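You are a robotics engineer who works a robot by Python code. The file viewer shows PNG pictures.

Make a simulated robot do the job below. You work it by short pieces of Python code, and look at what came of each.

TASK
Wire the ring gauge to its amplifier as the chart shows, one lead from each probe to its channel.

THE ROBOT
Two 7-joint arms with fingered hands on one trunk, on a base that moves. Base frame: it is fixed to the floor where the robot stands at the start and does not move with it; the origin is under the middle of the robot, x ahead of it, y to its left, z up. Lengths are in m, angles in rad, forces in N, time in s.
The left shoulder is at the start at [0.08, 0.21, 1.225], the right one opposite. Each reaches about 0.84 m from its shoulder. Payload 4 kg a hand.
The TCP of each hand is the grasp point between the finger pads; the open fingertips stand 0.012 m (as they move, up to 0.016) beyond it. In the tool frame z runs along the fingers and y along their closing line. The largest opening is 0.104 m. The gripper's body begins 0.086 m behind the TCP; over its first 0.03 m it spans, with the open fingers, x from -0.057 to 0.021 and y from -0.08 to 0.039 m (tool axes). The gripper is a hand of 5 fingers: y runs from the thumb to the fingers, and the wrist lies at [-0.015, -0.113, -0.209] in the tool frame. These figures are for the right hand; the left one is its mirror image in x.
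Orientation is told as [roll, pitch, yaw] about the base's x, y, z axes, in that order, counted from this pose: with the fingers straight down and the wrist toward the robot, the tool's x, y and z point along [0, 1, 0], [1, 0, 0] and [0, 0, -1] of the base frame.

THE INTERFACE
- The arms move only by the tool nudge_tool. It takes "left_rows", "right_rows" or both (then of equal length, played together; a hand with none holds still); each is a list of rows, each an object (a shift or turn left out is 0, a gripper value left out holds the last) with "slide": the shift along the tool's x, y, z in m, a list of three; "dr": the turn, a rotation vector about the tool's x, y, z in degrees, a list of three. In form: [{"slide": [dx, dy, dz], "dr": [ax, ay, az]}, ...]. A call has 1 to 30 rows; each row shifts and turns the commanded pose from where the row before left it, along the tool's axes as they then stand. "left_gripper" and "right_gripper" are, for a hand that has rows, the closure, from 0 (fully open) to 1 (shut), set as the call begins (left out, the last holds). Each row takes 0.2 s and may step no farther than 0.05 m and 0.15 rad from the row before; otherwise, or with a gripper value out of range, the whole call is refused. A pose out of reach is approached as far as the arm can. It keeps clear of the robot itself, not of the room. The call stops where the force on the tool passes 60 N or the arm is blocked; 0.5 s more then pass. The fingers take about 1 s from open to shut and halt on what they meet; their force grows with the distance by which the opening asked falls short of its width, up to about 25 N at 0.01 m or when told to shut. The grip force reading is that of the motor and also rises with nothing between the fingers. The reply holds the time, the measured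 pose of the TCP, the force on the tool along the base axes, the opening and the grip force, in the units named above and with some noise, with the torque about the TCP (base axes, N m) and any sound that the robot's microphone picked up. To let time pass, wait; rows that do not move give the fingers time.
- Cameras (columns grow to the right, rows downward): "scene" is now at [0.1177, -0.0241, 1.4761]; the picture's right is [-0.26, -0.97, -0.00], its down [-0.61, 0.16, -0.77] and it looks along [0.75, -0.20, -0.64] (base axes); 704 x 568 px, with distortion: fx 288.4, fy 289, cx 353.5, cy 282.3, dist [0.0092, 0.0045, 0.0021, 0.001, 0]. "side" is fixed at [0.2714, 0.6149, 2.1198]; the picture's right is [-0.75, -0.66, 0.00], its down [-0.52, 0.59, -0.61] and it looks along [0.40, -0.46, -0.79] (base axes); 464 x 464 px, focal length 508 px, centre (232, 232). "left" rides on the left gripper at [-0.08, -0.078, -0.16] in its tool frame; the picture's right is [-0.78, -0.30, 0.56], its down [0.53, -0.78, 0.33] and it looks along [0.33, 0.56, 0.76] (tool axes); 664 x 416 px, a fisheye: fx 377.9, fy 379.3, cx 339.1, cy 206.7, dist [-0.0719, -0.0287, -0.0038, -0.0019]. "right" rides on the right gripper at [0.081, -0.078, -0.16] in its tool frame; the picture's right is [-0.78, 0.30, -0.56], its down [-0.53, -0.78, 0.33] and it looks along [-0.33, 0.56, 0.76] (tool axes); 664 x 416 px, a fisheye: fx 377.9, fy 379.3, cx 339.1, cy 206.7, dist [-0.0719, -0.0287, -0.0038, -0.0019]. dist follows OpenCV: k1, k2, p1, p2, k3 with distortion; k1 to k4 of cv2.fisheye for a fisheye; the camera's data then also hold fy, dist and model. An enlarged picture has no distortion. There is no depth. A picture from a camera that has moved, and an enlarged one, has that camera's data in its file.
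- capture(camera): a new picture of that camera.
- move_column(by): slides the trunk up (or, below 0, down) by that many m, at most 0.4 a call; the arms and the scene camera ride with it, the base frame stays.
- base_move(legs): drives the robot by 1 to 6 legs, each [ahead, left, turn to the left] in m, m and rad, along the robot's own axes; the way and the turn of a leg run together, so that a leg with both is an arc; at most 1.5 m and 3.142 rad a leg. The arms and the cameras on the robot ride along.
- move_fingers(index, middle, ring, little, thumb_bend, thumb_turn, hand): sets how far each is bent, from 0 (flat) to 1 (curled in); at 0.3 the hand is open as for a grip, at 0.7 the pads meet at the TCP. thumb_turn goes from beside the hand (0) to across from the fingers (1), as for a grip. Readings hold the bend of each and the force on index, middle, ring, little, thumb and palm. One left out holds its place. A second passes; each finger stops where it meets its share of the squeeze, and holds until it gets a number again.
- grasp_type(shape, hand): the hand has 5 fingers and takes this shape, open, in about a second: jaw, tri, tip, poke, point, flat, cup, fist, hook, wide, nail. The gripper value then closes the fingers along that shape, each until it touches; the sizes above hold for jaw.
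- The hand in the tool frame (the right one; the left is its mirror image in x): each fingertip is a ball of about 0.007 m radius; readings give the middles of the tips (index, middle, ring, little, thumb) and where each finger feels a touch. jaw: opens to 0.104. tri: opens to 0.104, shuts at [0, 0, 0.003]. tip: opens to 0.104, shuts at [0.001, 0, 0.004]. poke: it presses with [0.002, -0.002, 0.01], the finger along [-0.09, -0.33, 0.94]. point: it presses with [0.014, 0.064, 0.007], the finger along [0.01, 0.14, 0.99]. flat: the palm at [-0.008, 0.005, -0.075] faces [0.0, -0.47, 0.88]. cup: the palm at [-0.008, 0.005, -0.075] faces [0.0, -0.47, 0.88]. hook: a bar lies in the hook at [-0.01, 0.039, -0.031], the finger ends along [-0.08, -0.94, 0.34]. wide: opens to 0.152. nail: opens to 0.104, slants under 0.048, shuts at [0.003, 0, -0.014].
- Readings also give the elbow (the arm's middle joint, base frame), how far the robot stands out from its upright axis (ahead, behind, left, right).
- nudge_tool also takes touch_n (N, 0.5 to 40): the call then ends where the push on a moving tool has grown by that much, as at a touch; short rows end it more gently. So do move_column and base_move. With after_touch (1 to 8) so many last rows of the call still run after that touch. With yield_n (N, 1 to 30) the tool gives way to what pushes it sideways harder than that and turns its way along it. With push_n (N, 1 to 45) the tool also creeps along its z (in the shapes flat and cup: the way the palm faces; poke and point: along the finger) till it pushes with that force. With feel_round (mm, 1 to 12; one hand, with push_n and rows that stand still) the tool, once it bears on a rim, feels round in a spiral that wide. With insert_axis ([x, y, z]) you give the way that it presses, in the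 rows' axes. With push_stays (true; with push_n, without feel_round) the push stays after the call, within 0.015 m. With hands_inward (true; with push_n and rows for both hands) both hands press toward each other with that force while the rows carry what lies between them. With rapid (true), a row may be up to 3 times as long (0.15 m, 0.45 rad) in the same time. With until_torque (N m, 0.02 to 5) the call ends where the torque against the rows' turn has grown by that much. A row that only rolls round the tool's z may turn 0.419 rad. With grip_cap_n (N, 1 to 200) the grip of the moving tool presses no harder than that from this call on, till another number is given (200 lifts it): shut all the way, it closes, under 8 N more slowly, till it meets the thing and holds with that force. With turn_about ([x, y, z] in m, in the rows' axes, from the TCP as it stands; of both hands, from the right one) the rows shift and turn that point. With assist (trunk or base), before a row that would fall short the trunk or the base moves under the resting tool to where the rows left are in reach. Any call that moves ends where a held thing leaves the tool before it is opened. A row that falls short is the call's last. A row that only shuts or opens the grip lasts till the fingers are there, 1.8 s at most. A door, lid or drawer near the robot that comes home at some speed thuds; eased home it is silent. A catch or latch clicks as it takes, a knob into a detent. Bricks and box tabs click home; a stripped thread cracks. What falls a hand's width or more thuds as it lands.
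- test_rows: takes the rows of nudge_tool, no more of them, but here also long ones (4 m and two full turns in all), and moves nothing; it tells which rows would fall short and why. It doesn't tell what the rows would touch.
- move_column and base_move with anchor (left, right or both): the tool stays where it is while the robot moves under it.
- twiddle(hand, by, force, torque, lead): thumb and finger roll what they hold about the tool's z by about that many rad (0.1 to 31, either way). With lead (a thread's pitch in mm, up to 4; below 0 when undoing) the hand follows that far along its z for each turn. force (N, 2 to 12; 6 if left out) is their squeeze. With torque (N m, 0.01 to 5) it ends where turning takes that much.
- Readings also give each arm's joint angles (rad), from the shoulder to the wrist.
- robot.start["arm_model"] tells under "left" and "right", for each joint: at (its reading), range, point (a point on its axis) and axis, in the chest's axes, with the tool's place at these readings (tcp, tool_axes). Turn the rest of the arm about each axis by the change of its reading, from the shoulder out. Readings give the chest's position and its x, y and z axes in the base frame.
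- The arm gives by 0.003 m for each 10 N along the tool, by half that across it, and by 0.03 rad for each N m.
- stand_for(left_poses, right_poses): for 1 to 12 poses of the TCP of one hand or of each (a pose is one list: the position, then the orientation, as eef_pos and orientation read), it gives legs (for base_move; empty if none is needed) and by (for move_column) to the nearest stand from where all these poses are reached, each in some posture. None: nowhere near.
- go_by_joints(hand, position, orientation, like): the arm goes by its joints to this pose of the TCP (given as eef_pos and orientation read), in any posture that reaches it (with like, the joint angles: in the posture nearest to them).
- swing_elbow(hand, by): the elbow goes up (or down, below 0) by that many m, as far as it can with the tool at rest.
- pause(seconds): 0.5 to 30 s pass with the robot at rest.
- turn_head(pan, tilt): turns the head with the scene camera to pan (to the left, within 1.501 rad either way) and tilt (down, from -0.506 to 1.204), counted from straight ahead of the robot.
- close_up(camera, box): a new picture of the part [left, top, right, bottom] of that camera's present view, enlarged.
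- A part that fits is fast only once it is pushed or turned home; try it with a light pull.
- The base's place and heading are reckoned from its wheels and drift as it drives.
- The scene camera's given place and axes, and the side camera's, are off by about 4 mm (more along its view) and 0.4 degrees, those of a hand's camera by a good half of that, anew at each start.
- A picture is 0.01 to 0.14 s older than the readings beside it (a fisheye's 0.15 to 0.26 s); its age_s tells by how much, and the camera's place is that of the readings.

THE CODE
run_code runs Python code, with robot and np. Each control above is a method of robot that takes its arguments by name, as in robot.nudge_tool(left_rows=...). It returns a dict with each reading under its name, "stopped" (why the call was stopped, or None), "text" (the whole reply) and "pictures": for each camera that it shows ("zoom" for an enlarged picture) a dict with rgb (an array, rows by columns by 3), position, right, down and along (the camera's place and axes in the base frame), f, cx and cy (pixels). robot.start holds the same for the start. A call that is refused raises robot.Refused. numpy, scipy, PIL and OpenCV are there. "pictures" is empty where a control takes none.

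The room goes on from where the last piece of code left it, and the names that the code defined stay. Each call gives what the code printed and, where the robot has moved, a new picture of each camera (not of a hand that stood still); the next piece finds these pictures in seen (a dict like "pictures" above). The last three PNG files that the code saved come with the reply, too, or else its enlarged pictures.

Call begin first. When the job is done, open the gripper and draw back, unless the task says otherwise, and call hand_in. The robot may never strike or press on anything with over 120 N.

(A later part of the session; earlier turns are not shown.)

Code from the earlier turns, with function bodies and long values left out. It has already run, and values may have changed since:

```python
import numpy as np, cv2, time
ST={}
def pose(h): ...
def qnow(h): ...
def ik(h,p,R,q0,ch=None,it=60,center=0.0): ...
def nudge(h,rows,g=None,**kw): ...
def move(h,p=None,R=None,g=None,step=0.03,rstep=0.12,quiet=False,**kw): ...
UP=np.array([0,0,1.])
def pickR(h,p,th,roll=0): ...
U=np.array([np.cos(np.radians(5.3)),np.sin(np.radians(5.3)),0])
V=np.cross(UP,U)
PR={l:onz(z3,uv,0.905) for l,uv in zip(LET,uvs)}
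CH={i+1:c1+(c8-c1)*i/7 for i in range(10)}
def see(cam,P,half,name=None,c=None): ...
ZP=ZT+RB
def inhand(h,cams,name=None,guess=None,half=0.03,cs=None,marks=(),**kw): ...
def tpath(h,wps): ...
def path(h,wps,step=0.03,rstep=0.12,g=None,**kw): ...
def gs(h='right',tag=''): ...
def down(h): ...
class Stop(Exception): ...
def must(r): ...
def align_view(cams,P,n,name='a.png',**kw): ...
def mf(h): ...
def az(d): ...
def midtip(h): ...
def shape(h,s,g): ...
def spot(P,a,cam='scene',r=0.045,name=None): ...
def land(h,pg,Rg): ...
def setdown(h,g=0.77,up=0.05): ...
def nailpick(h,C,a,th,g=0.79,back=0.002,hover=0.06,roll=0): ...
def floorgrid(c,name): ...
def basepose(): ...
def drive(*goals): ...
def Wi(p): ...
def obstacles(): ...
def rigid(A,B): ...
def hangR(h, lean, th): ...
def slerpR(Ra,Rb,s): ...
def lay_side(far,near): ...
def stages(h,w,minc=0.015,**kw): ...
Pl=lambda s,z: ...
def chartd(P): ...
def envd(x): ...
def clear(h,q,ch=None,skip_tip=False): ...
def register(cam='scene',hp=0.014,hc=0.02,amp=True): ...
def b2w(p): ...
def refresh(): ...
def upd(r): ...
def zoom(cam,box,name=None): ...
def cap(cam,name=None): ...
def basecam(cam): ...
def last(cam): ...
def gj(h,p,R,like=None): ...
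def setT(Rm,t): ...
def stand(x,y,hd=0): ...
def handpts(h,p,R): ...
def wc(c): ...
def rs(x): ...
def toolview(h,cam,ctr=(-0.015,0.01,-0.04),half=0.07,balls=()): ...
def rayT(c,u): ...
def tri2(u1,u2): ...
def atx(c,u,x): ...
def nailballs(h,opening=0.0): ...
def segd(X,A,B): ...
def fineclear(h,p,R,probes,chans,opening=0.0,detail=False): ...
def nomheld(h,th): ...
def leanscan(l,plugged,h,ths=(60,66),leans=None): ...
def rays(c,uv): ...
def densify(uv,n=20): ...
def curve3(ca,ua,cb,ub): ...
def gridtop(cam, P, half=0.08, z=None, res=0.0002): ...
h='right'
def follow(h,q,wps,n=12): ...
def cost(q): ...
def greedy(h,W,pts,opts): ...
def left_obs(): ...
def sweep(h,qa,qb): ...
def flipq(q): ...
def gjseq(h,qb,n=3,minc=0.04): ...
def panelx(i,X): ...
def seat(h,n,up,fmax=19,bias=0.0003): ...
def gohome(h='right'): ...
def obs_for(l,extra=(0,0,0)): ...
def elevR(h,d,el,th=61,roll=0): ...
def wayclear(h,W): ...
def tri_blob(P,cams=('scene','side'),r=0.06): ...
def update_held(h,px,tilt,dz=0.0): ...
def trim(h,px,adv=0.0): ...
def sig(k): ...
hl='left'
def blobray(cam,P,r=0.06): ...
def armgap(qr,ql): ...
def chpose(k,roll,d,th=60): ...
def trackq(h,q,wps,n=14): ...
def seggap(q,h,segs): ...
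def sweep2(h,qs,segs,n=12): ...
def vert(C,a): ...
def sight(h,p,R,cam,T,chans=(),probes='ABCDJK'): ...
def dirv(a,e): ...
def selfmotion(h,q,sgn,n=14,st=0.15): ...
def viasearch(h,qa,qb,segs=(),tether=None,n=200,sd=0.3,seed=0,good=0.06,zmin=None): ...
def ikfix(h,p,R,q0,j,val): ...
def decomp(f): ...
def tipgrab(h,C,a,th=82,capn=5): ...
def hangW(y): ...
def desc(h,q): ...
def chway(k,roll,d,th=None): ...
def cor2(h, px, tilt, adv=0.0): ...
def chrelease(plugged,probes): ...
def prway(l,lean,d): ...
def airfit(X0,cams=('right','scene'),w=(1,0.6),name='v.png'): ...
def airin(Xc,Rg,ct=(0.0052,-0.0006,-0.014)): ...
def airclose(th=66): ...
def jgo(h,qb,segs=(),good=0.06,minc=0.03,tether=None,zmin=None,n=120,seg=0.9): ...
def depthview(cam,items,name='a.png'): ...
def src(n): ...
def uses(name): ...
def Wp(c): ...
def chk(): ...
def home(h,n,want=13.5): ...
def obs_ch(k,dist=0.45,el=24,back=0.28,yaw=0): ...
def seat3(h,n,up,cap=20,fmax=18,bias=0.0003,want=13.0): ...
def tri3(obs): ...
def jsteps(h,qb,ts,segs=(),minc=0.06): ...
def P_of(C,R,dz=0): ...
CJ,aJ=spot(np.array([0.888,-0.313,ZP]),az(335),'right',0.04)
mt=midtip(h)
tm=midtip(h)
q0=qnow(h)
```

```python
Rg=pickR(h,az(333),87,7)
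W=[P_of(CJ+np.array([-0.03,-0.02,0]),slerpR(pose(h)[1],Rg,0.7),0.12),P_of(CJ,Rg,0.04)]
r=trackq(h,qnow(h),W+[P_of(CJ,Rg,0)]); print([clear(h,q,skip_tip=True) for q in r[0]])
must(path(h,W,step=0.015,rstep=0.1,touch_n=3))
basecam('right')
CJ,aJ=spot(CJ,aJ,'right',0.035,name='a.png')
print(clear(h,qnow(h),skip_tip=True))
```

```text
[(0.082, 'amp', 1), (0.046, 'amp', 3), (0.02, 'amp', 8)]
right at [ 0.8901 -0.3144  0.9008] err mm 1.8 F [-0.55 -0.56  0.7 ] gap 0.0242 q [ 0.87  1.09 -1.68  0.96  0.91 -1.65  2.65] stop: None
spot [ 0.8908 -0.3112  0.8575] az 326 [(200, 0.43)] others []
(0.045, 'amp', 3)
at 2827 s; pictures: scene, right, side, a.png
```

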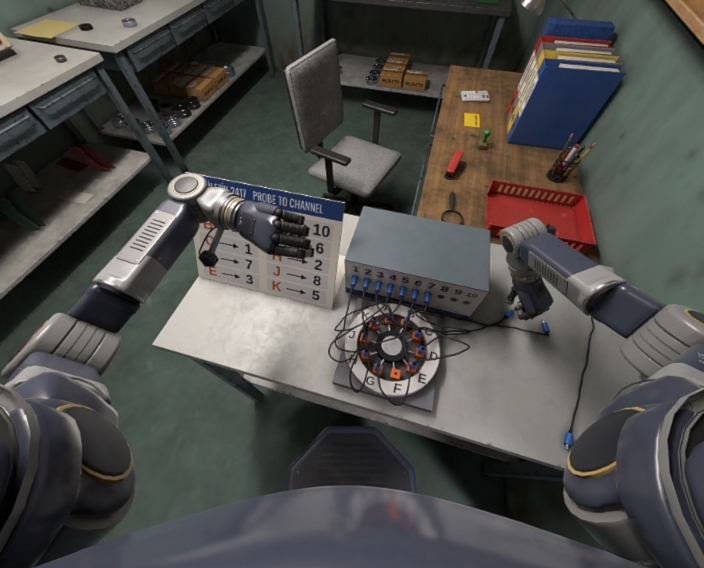

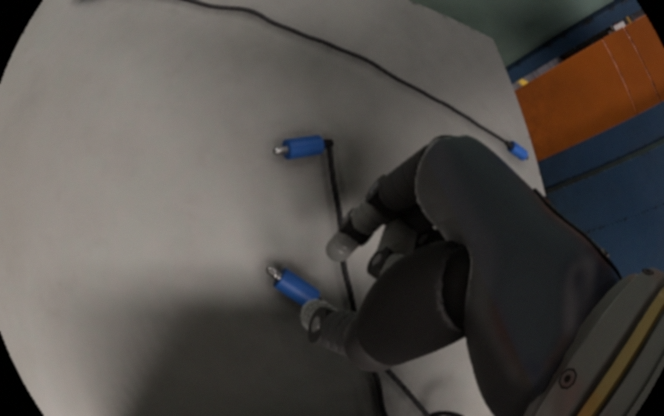

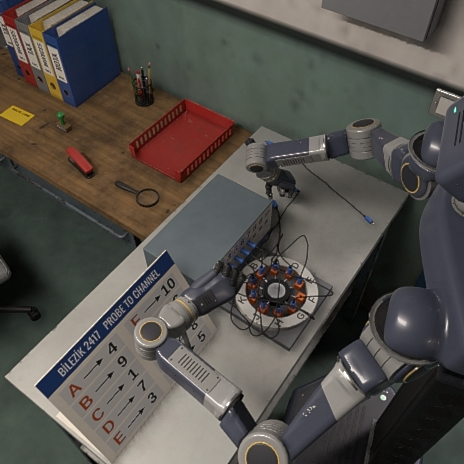

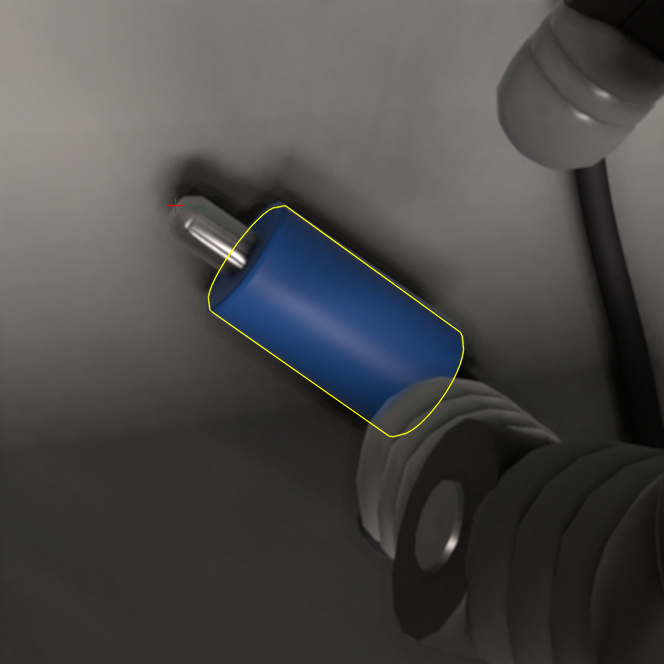

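```python
Rg=pickR(h,az(329),87,6)
pg=CJ-Rg@midtip(h)
z=land(h,pg,Rg); print(z)
if z>CJ[2]+0.006: raise Stop('landed high')
nudge(h,[{}]*5,g=1.0,grip_cap_n=5,push_n=3,insert_axis=down(h)); gs(h,'shut')
p,R=pose(h); move(h,p+UP*0.015,step=0.005,quiet=True); gs(h,'lift'); print(mf(h))
c=see('right',p+UP*0.015,0.04,name='a.png')
```

```text
landed tips z 0.8590 0.8641 [0.1, 0.1, 0.0, 0.0, 0.1, 0.0] touch
0.8615559699861852
shut gap 0.01 f [4.3, 0.1, 0.0, 0.0, 4.6, 0.1] tips [0.0006 0.0087 0.0041] [ 0.0001 -0.015   0.0029] touch [[0.0007, 0.0047, 0.0051], None, None, None, [0.0002, -0.0087, 0.0049]] 
lift gap 0.0098 f [3.6, 0.0, 0.1, 0.1, 3.4, 0.0] tips [0.0006 0.0087 0.0041] [ 0.0009 -0.0138  0.0036] touch [[0.0007, 0.0038, 0.0056], None, None, None, [0.0003, -0.0084, 0.0046]] 
[-0.28 -0.23  0.1 ]
at 2834 s; pictures: scene, right, side, a.png
```

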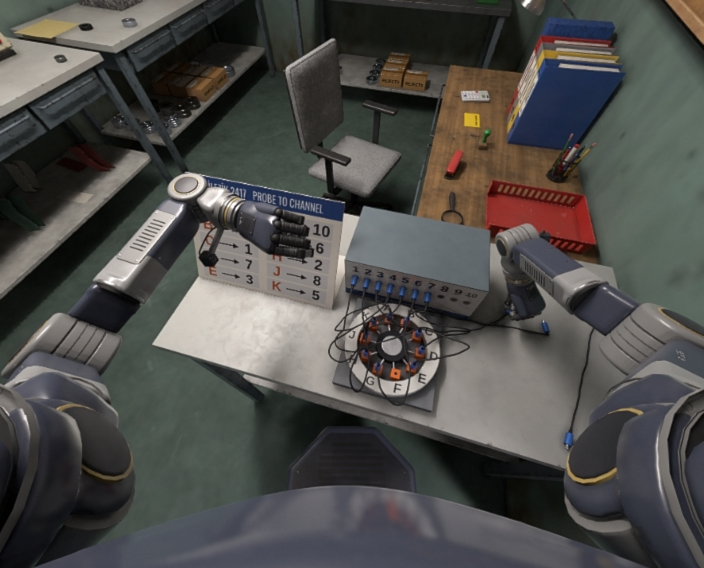

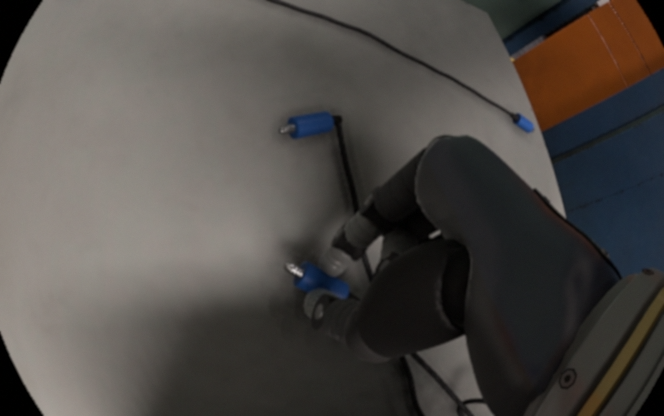

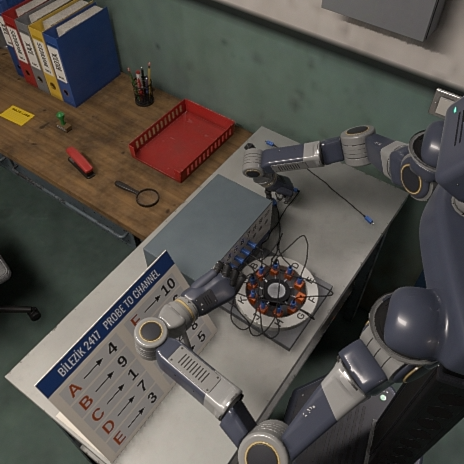

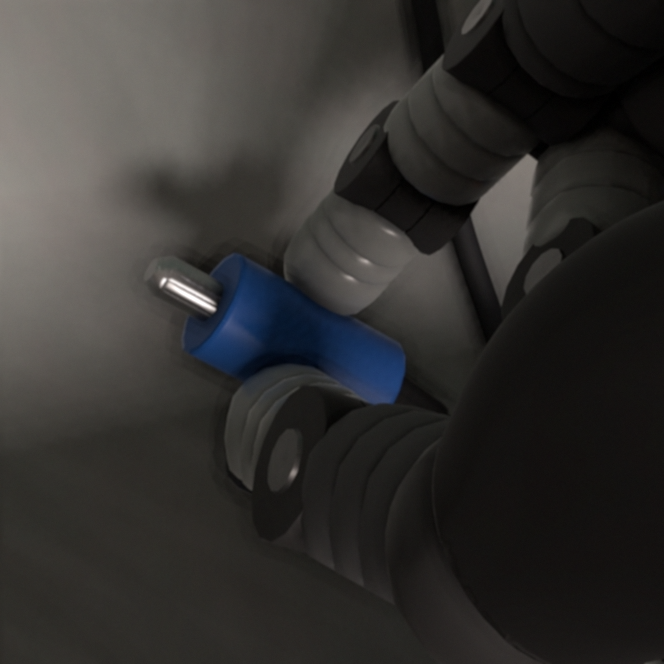

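```python
p,R=pose(h)
Rt=pickR(h,az(30),84,2)
W2=[P_of([0.865,-0.315],slerpR(R,Rt,0.15),0.02),P_of([0.83,-0.315],slerpR(R,Rt,0.5),0.02),P_of([0.785,-0.30],Rt,0.014)]
r=trackq(h,qnow(h),W2); print([clear(h,q,skip_tip=True) for q in r[0]])
must(path(h,W2,step=0.008,rstep=0.07,touch_n=2.5)); gs(h)
c=see('right',pose(h)[0],0.05,name='a.png')
```

```text
[(0.036, 'amp', 8), (0.037, 'amp', 8), (0.016, 'amp', 4)]
right at [ 0.7865 -0.3026  0.8752] err mm 2.1 F [-0.66  0.54  0.3 ] gap 0.0079 q [ 1.3   1.12 -2.28  1.68  0.37 -1.34  2.42] stop: None
 gap 0.0079 f [4.2, 0.0, 0.0, 0.0, 4.5, 0.0] tips [0.0006 0.0087 0.0041] [ 0.0013 -0.0122  0.0035] touch [[0.0008, 0.0049, 0.0056], None, None, None, [0.0, -0.0077, 0.0059]]
at 2838 s; pictures: scene, right, side, a.png
```

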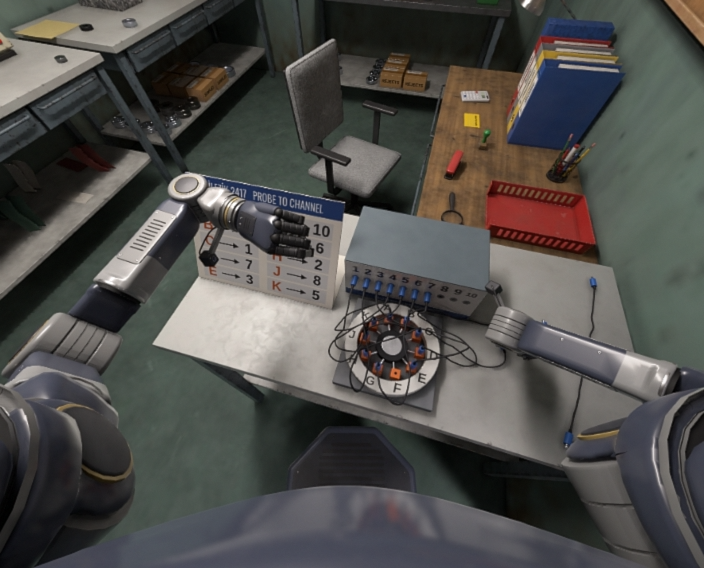

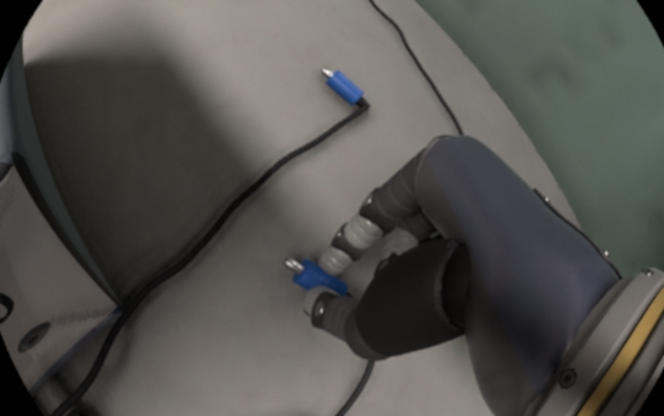

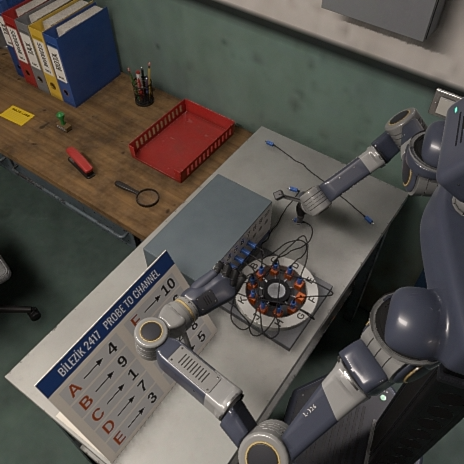

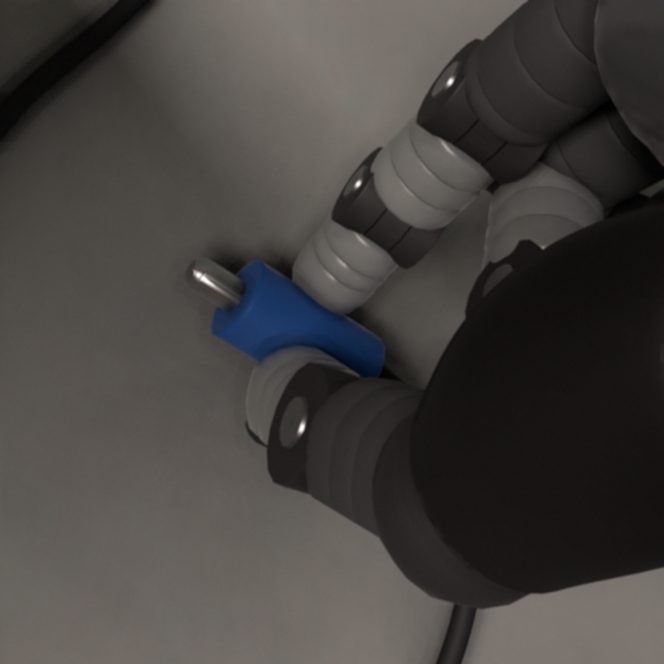

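```python
p,R=pose(h)
move(h,p+np.array([-0.008,-0.006,0]),step=0.005,quiet=True)
p,R=pose(h); q,_=ik(h,p-UP*0.014,R,qnow(h)); print(clear(h,q,skip_tip=True))
Cn=setdown(h); print(Cn)
p,R=pose(h); move(h,p+UP*0.02,quiet=True)
basecam('right')
try: CJ,aJ=spot(np.array([Cn[0],Cn[1],ZP]),az(20),'right',0.045,name='a.png')
except Exception as e: print(e)
```

```text
(0.01, 'amp', 4)
[ 0.7776 -0.3071  0.8607]
spot [ 0.7919 -0.3378  0.8575] az 341 [(236, 0.99)] others []
at 2844 s; pictures: scene, right, side, a.png
```

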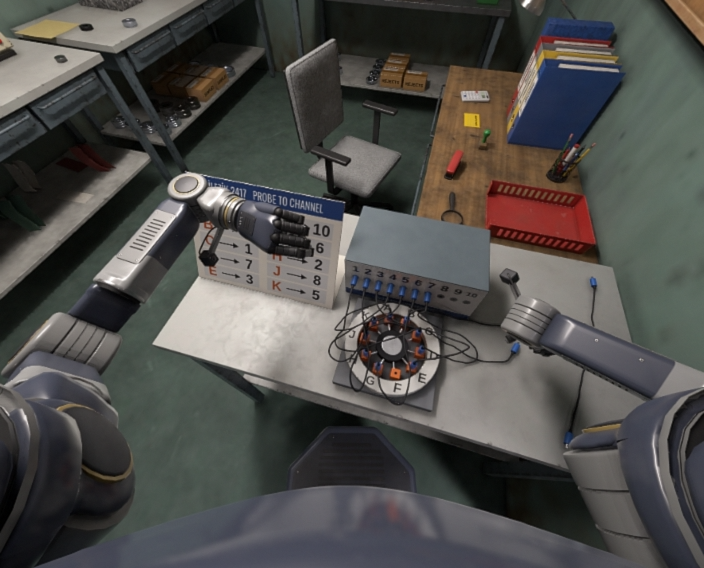

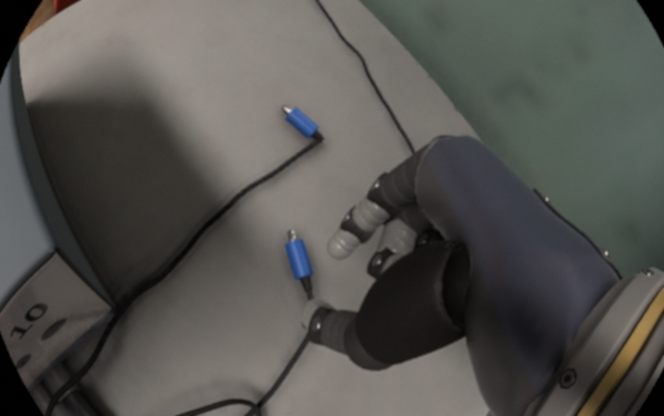

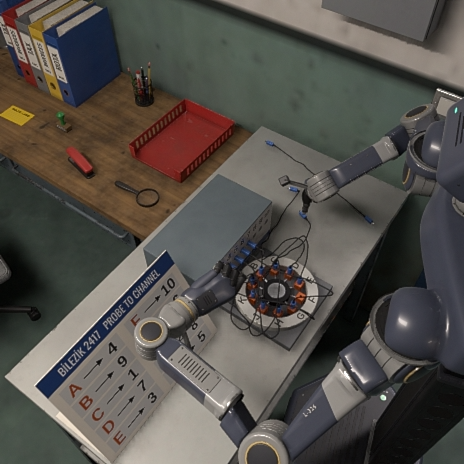

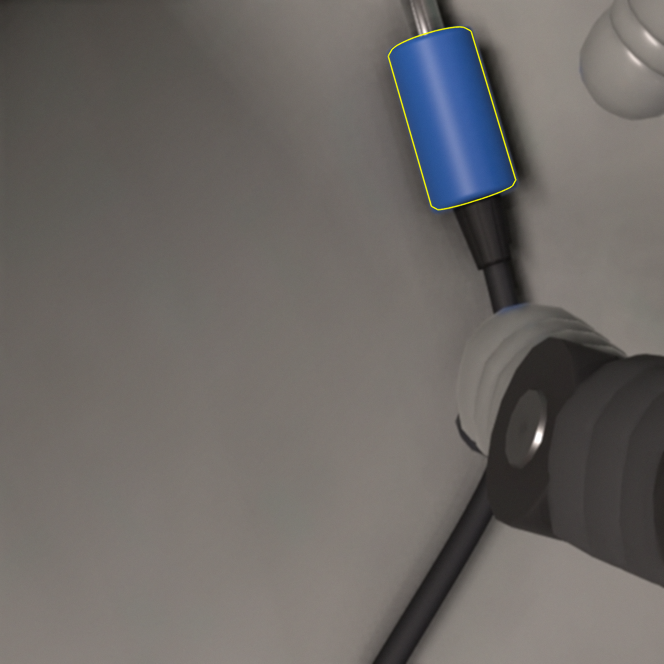

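```python
p,R=pose(h); move(h,p+UP*0.03,quiet=True)
shape(h,'nail',0.77); nudge(h,[{}]*2); mt=midtip(h); print(mt,ST['right_finger_gap'])
for th in (63,66):
    Rg=pickR(h,aJ,th); pg=CJ-aJ*0.003-Rg@mt
    W=[(pg+UP*0.08,Rg),(pg+UP*0.015,Rg),(pg,Rg)]
    pk,Rk=chway(8,28,0.013)
    W2=[(pg+UP*0.04,Rg),(np.array([0.775,-0.25,0.985]),slerpR(Rg,Rk,0.7)),(pk-U*0.025+UP*0.03-V*0.02,Rk),(pk,Rk)]
    r=trackq(h,qnow(h),W+W2)
    print(th,tpath(h,W+W2)[:200]); 
    if r[0] is not None:
        for q in r[0]: print(np.round(q,2),clear(h,q,skip_tip=True))
    else: print(r)
import inspect; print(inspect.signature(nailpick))
```

```text
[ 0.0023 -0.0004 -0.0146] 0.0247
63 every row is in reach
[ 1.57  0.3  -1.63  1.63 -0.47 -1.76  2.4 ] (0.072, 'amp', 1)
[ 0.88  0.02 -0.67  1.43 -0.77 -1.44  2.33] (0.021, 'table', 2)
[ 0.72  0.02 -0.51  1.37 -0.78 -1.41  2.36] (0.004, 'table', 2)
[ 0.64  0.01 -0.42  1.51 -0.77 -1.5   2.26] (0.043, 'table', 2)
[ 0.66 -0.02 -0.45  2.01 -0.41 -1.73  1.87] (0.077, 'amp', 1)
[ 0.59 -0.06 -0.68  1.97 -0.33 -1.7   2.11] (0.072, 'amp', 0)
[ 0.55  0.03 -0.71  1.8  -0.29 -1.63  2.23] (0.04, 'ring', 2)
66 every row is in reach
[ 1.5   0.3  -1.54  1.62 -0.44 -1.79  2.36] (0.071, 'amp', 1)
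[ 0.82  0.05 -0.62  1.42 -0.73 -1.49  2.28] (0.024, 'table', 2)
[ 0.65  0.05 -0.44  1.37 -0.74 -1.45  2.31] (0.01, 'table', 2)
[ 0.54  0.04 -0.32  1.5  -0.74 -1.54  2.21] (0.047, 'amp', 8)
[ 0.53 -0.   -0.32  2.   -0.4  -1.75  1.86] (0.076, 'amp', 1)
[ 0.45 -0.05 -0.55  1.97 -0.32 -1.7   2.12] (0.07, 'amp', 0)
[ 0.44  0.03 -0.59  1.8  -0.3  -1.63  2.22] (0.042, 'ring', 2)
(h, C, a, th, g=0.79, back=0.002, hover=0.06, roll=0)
at 2849 s; pictures: scene, right, side
```

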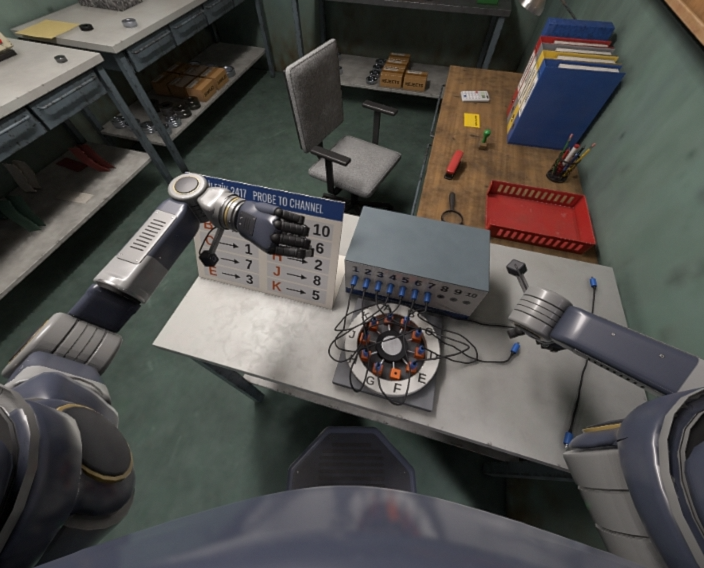

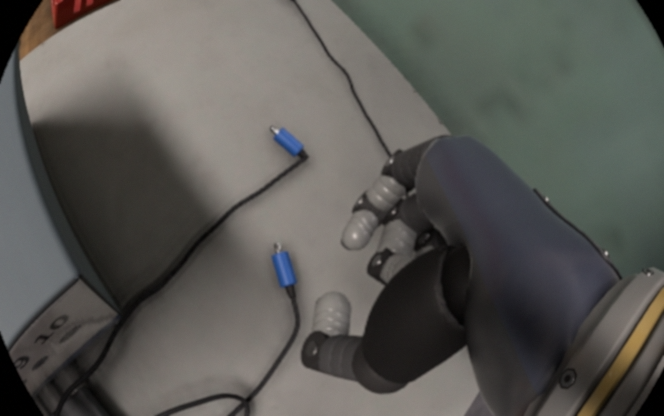

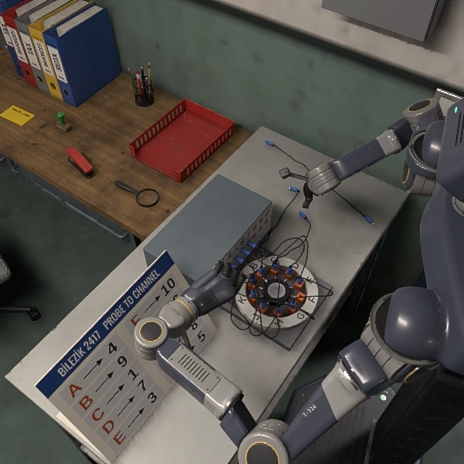

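```python
Rg=pickR(h,aJ,63); pg=CJ-aJ*0.003-Rg@mt
must(path(h,[(pg+UP*0.07,Rg)],step=0.015,rstep=0.1,touch_n=3))
print(ST['right_elbow'],clear(h,qnow(h),skip_tip=True),mf(h))
try:
    nailpick(h,CJ,aJ,63,back=0.003,hover=0.05)
    nudge(h,[{}]*3,g=1.0,grip_cap_n=25); gs(h)
    basecam('right'); inhand(h,['right'],name='a.png')
except Stop as e: print('STOP',e)
print(mf(h))
```

```text
right at [ 0.7937 -0.3383  0.9135] err mm 0.5 F [-0.3  -0.03  0.3 ] gap 0.0247 q [ 1.45  0.64 -1.87  1.62 -0.05 -1.84  2.77] stop: None
[ 0.516 -0.409  1.118] (0.072, 'amp', 8) [-0.3  -0.03  0.3 ]
right at [ 0.7932 -0.3383  0.8584] err mm 0.4 F [-0.91  0.01 -0.2 ] gap 0.0218 q [ 1.52  0.44 -1.82  1.44 -0.27 -1.66  2.7 ] stop: None
refine [ 0.792  -0.3343  0.8575] az 340 [(165, 0.67)] shift mm 3.5
landed tips z 0.8590 0.8596 [0.0, 0.0, 0.1, 0.1, 0.4, 0.0] touch
shut gap 0.0092 f [6.1, 0.1, 0.1, 0.0, 4.9, 0.0] tips [ 0.0022  0.0101 -0.014 ] [ 0.0026 -0.014  -0.0149] touch [[0.0019, 0.0077, -0.0113], None, None, None, [0.0016, -0.0083, -0.0134]] 
lift gap 0.0076 f [9.8, 0.0, 0.0, 0.1, 9.8, 0.0] tips [ 0.0046  0.0097 -0.0138] [ 0.0027 -0.0132 -0.0148] touch [[0.0042, 0.0049, -0.0134], None, None, None, [0.0025, -0.0084, -0.0146]] 
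 gap 0.0062 f [13.6, 0.0, 0.1, 0.0, 13.5, 0.0] tips [ 0.0041  0.0093 -0.0127] [ 0.0027 -0.0132 -0.0148] touch [[0.0027, 0.005, -0.0129], None, None, None, [0.0028, -0.0075, -0.0136]] 
in hand [ 0.0062 -0.0017 -0.0112] [ 0.9267 -0.0837  0.3663] theta 68.4 [(93, 1.0)] offs mm [array([0., 0., 0.])]
[-0.21 -0.22 -0.29]
at 2862 s; pictures: scene, right, side, a.png
```

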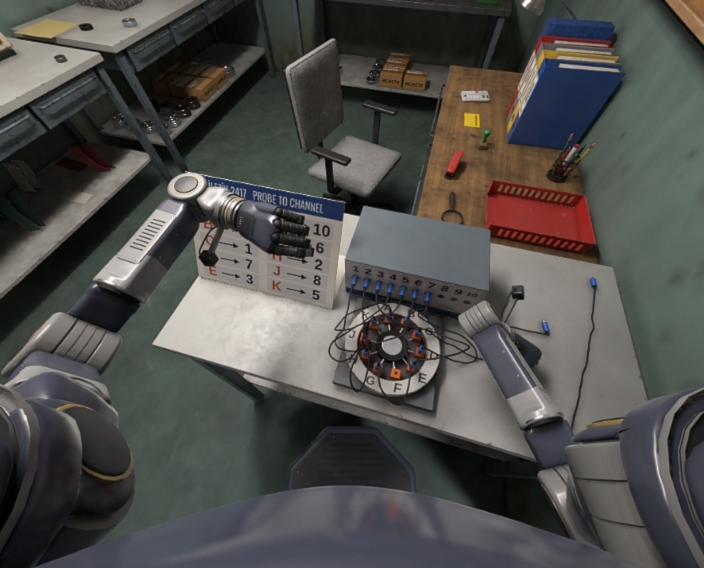

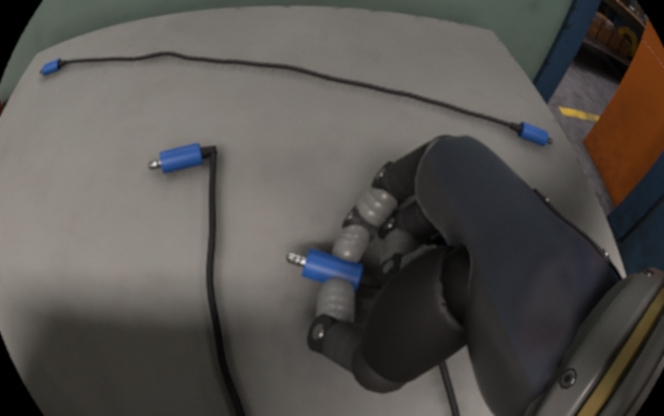

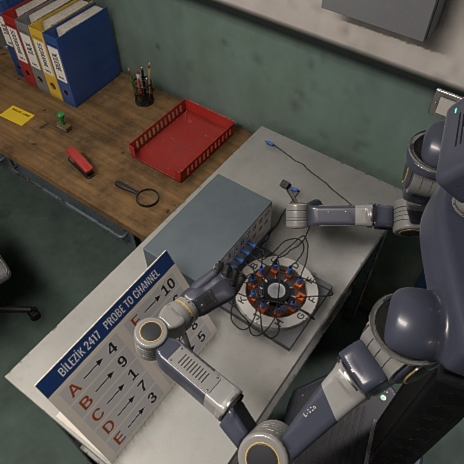

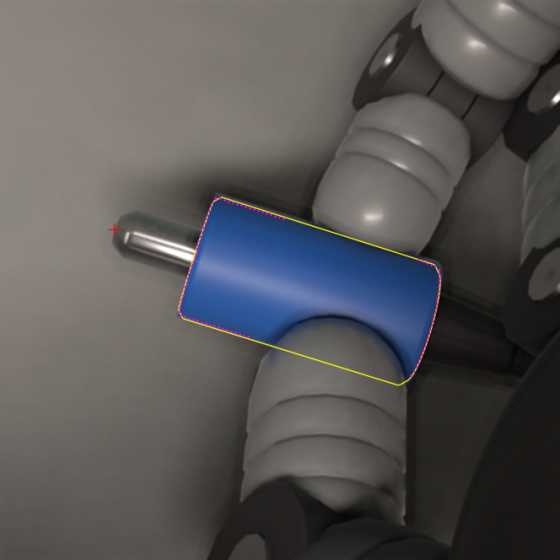

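```python
p,R=pose(h)
pk,Rk=chway(8,28,0.013)
ps,_=chway(8,28,-0.0093)
print(fineclear(h,ps,Rk,'ABCDEGHJK',range(1,8),0.0,detail=True))
W2=[(p+UP*0.04,R),(np.array([0.78,-0.27,0.975]),slerpR(R,Rk,0.7)),(pk-U*0.012+UP*0.035-V*0.035,Rk),(pk,Rk)]
print(tpath(h,W2)); print([fineclear(h,*w,'ABCDEGHJK',range(1,8),0.0) for w in W2])
try:
    must(path(h,W2[:3],step=0.01,rstep=0.08,touch_n=3)); gs(h)
    print(ST['right_elbow'],clear(h,qnow(h),skip_tip=True))
except Stop as e: print('STOP',e)
```

```text
[(0.0073, 7, 4), (0.01, 'amp', 0), (0.0309, 6, 4), (0.0483, 'C', 3)]
every row is in reach
[(0.0538, 'table', 0), (0.0537, 'amp', 4), (0.0443, 'amp', 0), (0.0117, 7, 4)]
right at [ 0.7696 -0.149   0.9675] err mm 1.8 F [ 0.66 -0.54  0.  ] gap 0.0067 q [ 1.35  0.32 -1.58  1.94  0.01 -1.82  2.36] stop: None
 gap 0.0067 f [13.3, 0.1, 0.0, 0.1, 13.0, 0.1] tips [ 0.0022  0.01   -0.0139] [ 0.0027 -0.0132 -0.0148] touch [[0.0029, 0.0045, -0.0135], None, None, None, [0.0027, -0.0075, -0.0128]] 
[ 0.48  -0.328  1.07 ] (0.058, 'amp', 0)
at 2873 s; pictures: scene, right, side
```

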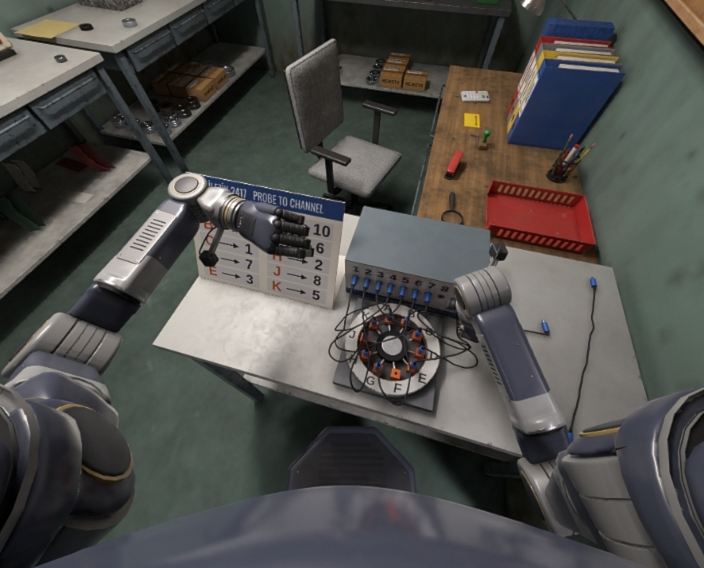

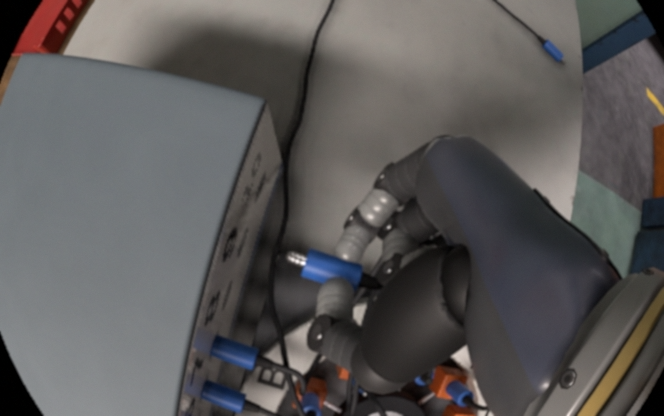

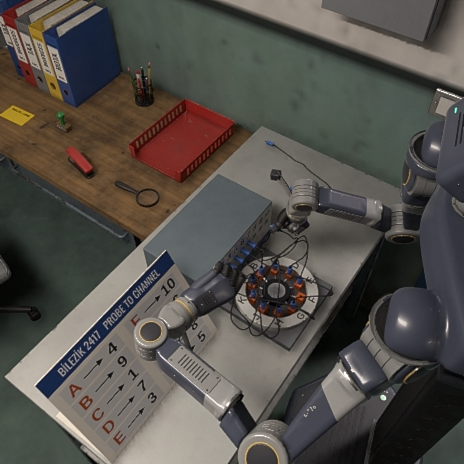

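```python
basecam('right'); inhand(h,['right'])
pk,Rk=chway(8,28,0.012)
try:
    must(path(h,[(pk-U*0.004+UP*0.008-V*0.01,Rk),(pk,Rk)],step=0.006,rstep=0.06,touch_n=3)); gs(h)
    po,Ro=obs_ch(8,0.52,25,0.33,0)
    print(tpath(hl,[(po,Ro)]),po,pose(hl)[0])
    must(path(hl,[(po,Ro)],step=0.01))
except Stop as e: print('STOP',e)
robot.pause(seconds=0.6)
for c in ['right','left','side']: basecam(c)
align_view(['right','left','side'],CH[8],-U)
```

```text
in hand [ 0.0066 -0.002  -0.0085] [ 0.9038 -0.0541  0.4245] theta 64.8 [(96, 0.81)] offs mm [array([0., 0., 0.])]
right at [ 0.782  -0.1134  0.9333] err mm 2.3 F [ 0.74 -0.33 -0.4 ] gap 0.0068 q [ 1.26  0.26 -1.62  1.82 -0.09 -1.67  2.47] stop: None
 gap 0.0068 f [13.4, 0.0, 0.0, 0.1, 13.1, 0.0] tips [ 0.0036  0.0104 -0.0141] [ 0.0027 -0.0132 -0.0148] touch [[0.0033, 0.0041, -0.0126], None, None, None, [0.0028, -0.0082, -0.013]] 
every row is in reach [0.6833 0.1364 1.179 ] [0.6875 0.1514 1.1689]
left at [0.6837 0.1348 1.1806] err mm 2.3 F [-0.57 -0.36 -0.1 ] gap 0.0066 q [ 0.8   0.96 -1.23  1.33  2.41 -1.6  -2.27] stop: None
panel width 641 20 px/mm; e [array([-0.1016,  0.9923,  0.0713]), array([-0.0429,  0.4187, -0.9071]), array([-0.0851,  0.8306, -0.5503])]
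at 2876 s; pictures: scene, right, left, side, a.png
```

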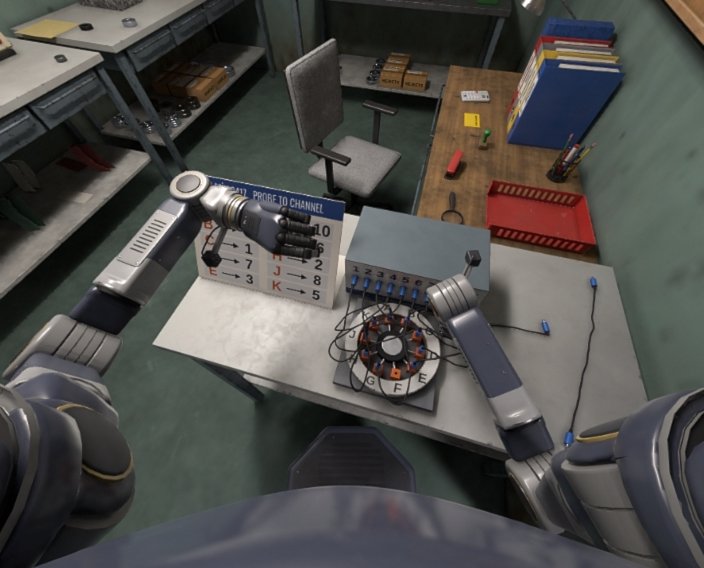

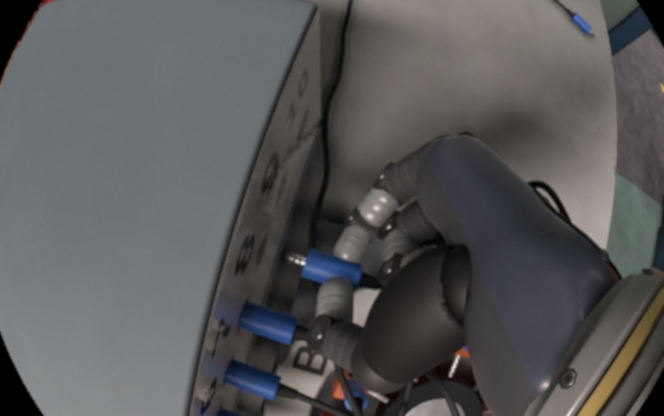

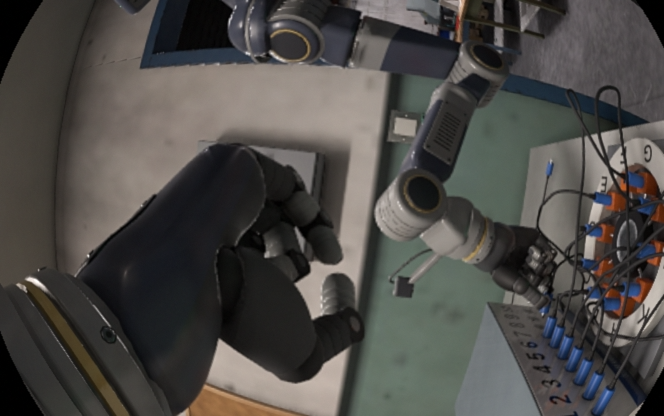

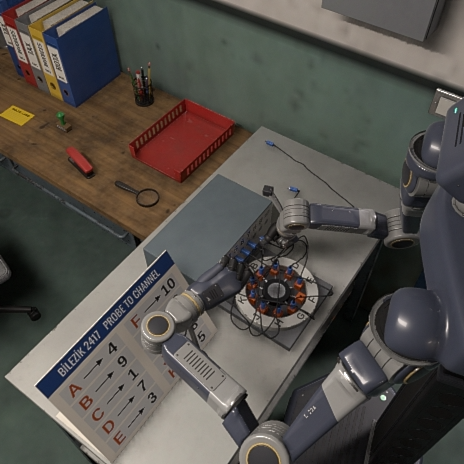

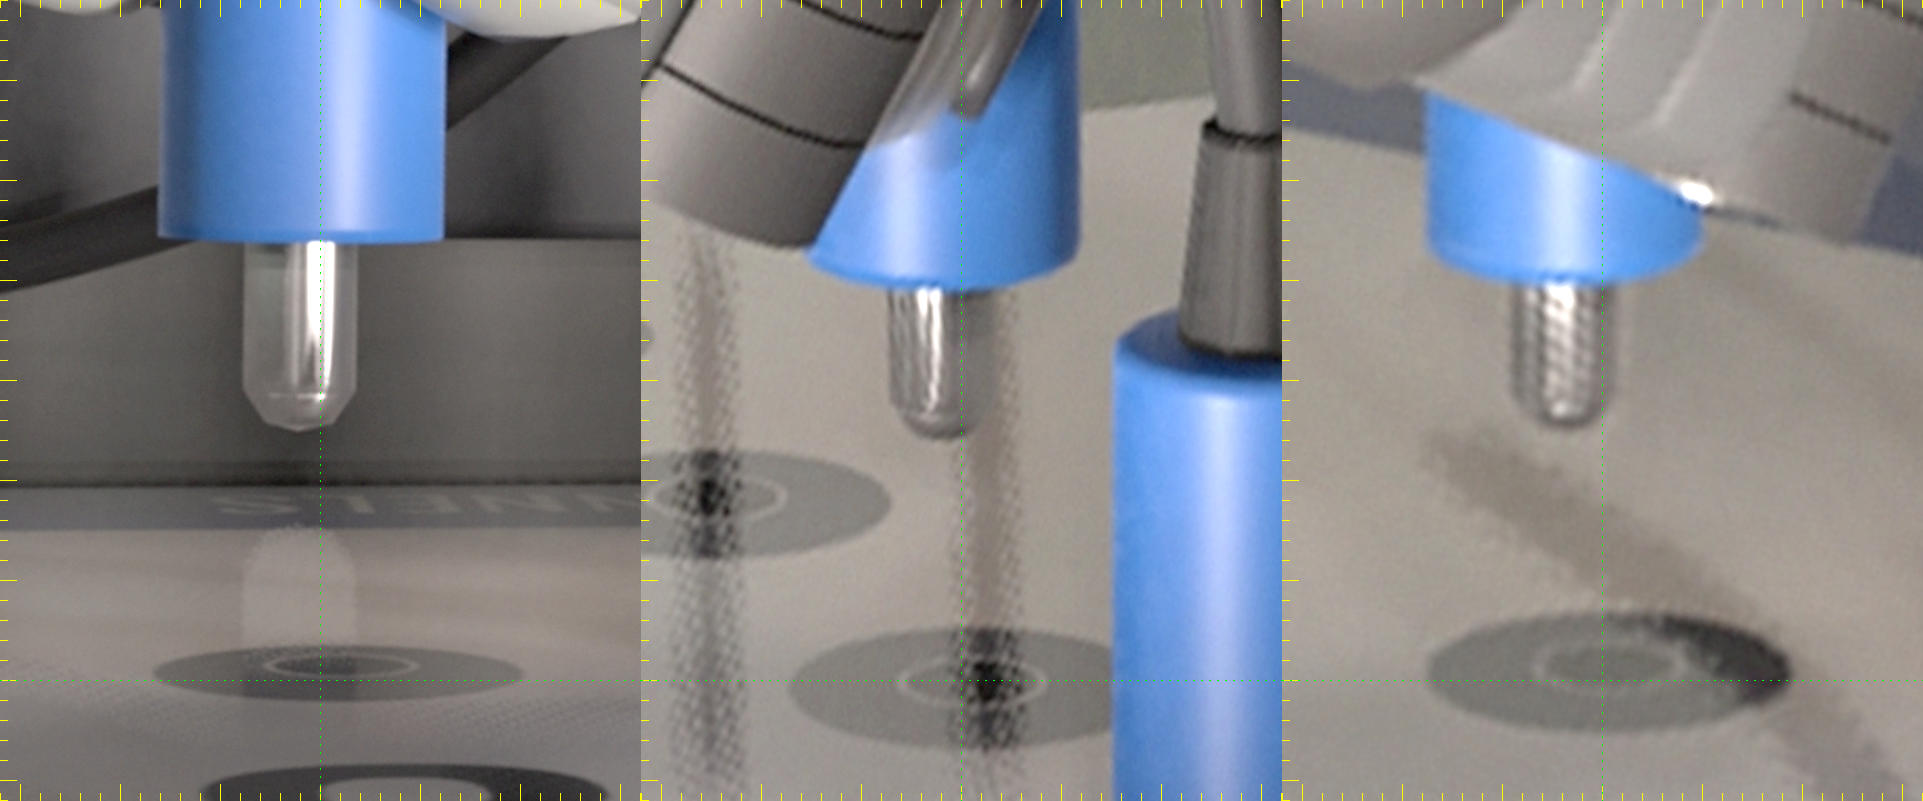

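```python
cor2(h,[-40,-29,-45],[-0.6,0,0],0.007)
robot.pause(seconds=0.6)
for c in ['right','left','side']: basecam(c)
align_view(['right','left','side'],CH[8],-U)
```

```text
shift mm [ 6.81  2.62 -0.85] turn [ 0.  -0.4  0.5]
panel width 641 20 px/mm; e [array([-0.1017,  0.9928,  0.0627]), array([-0.0429,  0.4187, -0.9071]), array([-0.0851,  0.8306, -0.5503])]
at 2878 s; pictures: scene, right, side, a.png
```

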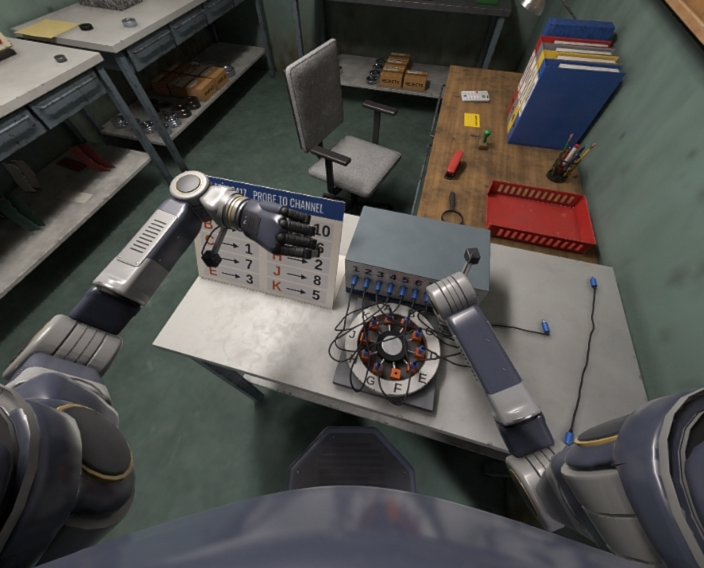

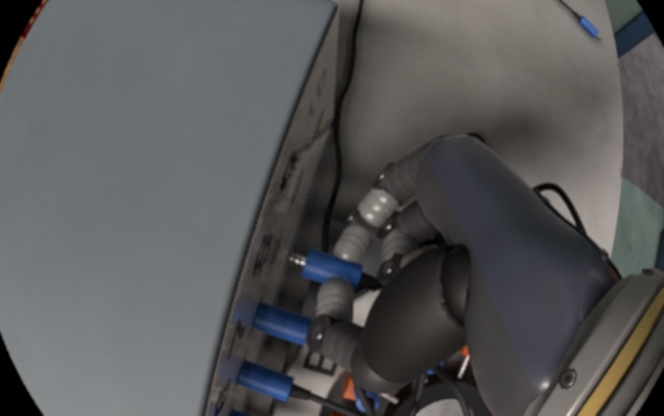

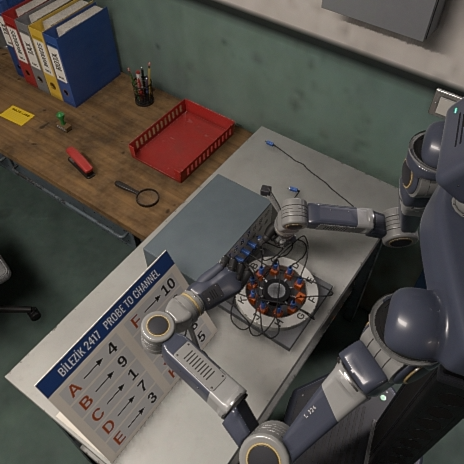

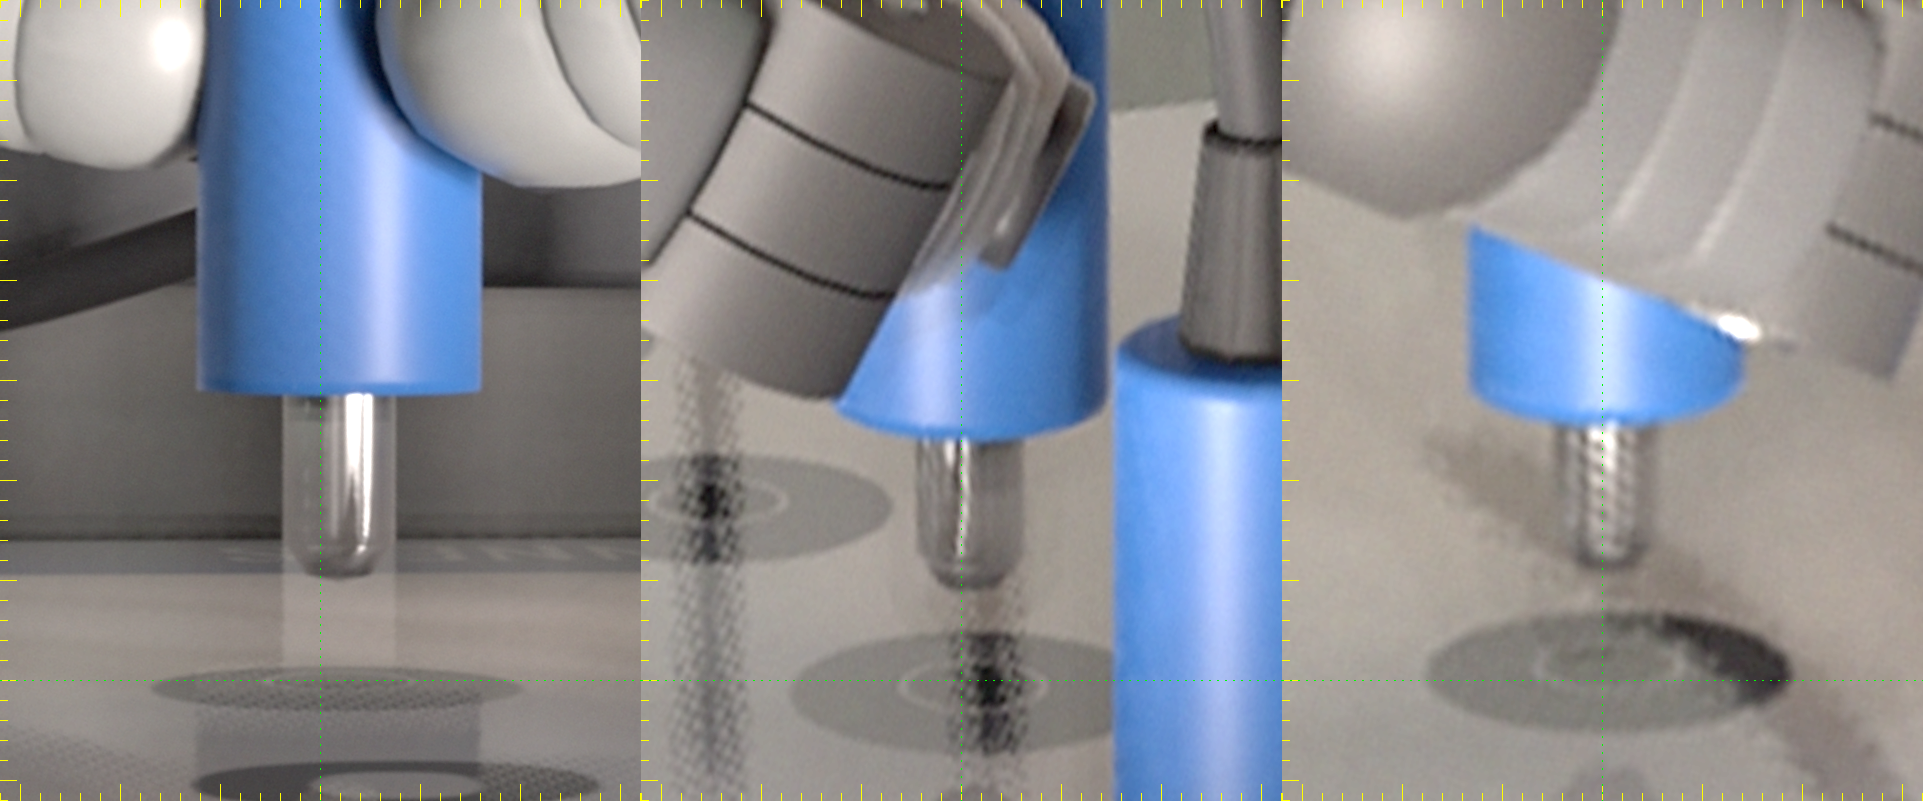

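```python
try:
    s=seat3(h,-U,0.005,cap=200,want=14)
except Stop as e: print('STOP',e)
align_view(['right','left','side'],CH[8],-U,name='a2.png')
```

```text
depth 0.8 push 1.0 side 0.2 (thumb 0.2) grip [13.2, 13.7] 
  depth 3.6 push 3.2 side 0.5 (thumb 0.3) grip [21.3, 21.3] 
  depth 5.2 push 5.3 side 1.0 (thumb 0.8) grip [23.5, 22.9] 
  depth 5.8 push 7.1 side 0.6 (thumb 0.5) grip [24.3, 23.0] 
  depth 7.0 push 9.3 side 1.0 (thumb -0.5) grip [24.5, 23.0] 
   HEARD snap
  depth 10.1 push 8.1 side 1.2 (thumb -1.1) grip [24.3, 22.3] 
  depth 11.1 push 7.9 side 1.2 (thumb -0.7) grip [24.0, 22.7] 
  depth 11.4 push 13.4 side 1.8 (thumb -1.5) grip [25.0, 22.1] 
  depth 11.5 push 13.5 side 1.7 (thumb -1.4) grip [25.0, 22.5] 
  depth 12.4 push 15.9 side 1.6 (thumb -1.4) grip [25.2, 22.6] 
snap True
panel width 641 20 px/mm; e [array([-0.1017,  0.9932,  0.0563]), array([-0.0428,  0.4183, -0.9073]), array([-0.0851,  0.8306, -0.5503])]
at 2889 s; pictures: scene, right, side, a2.png
```

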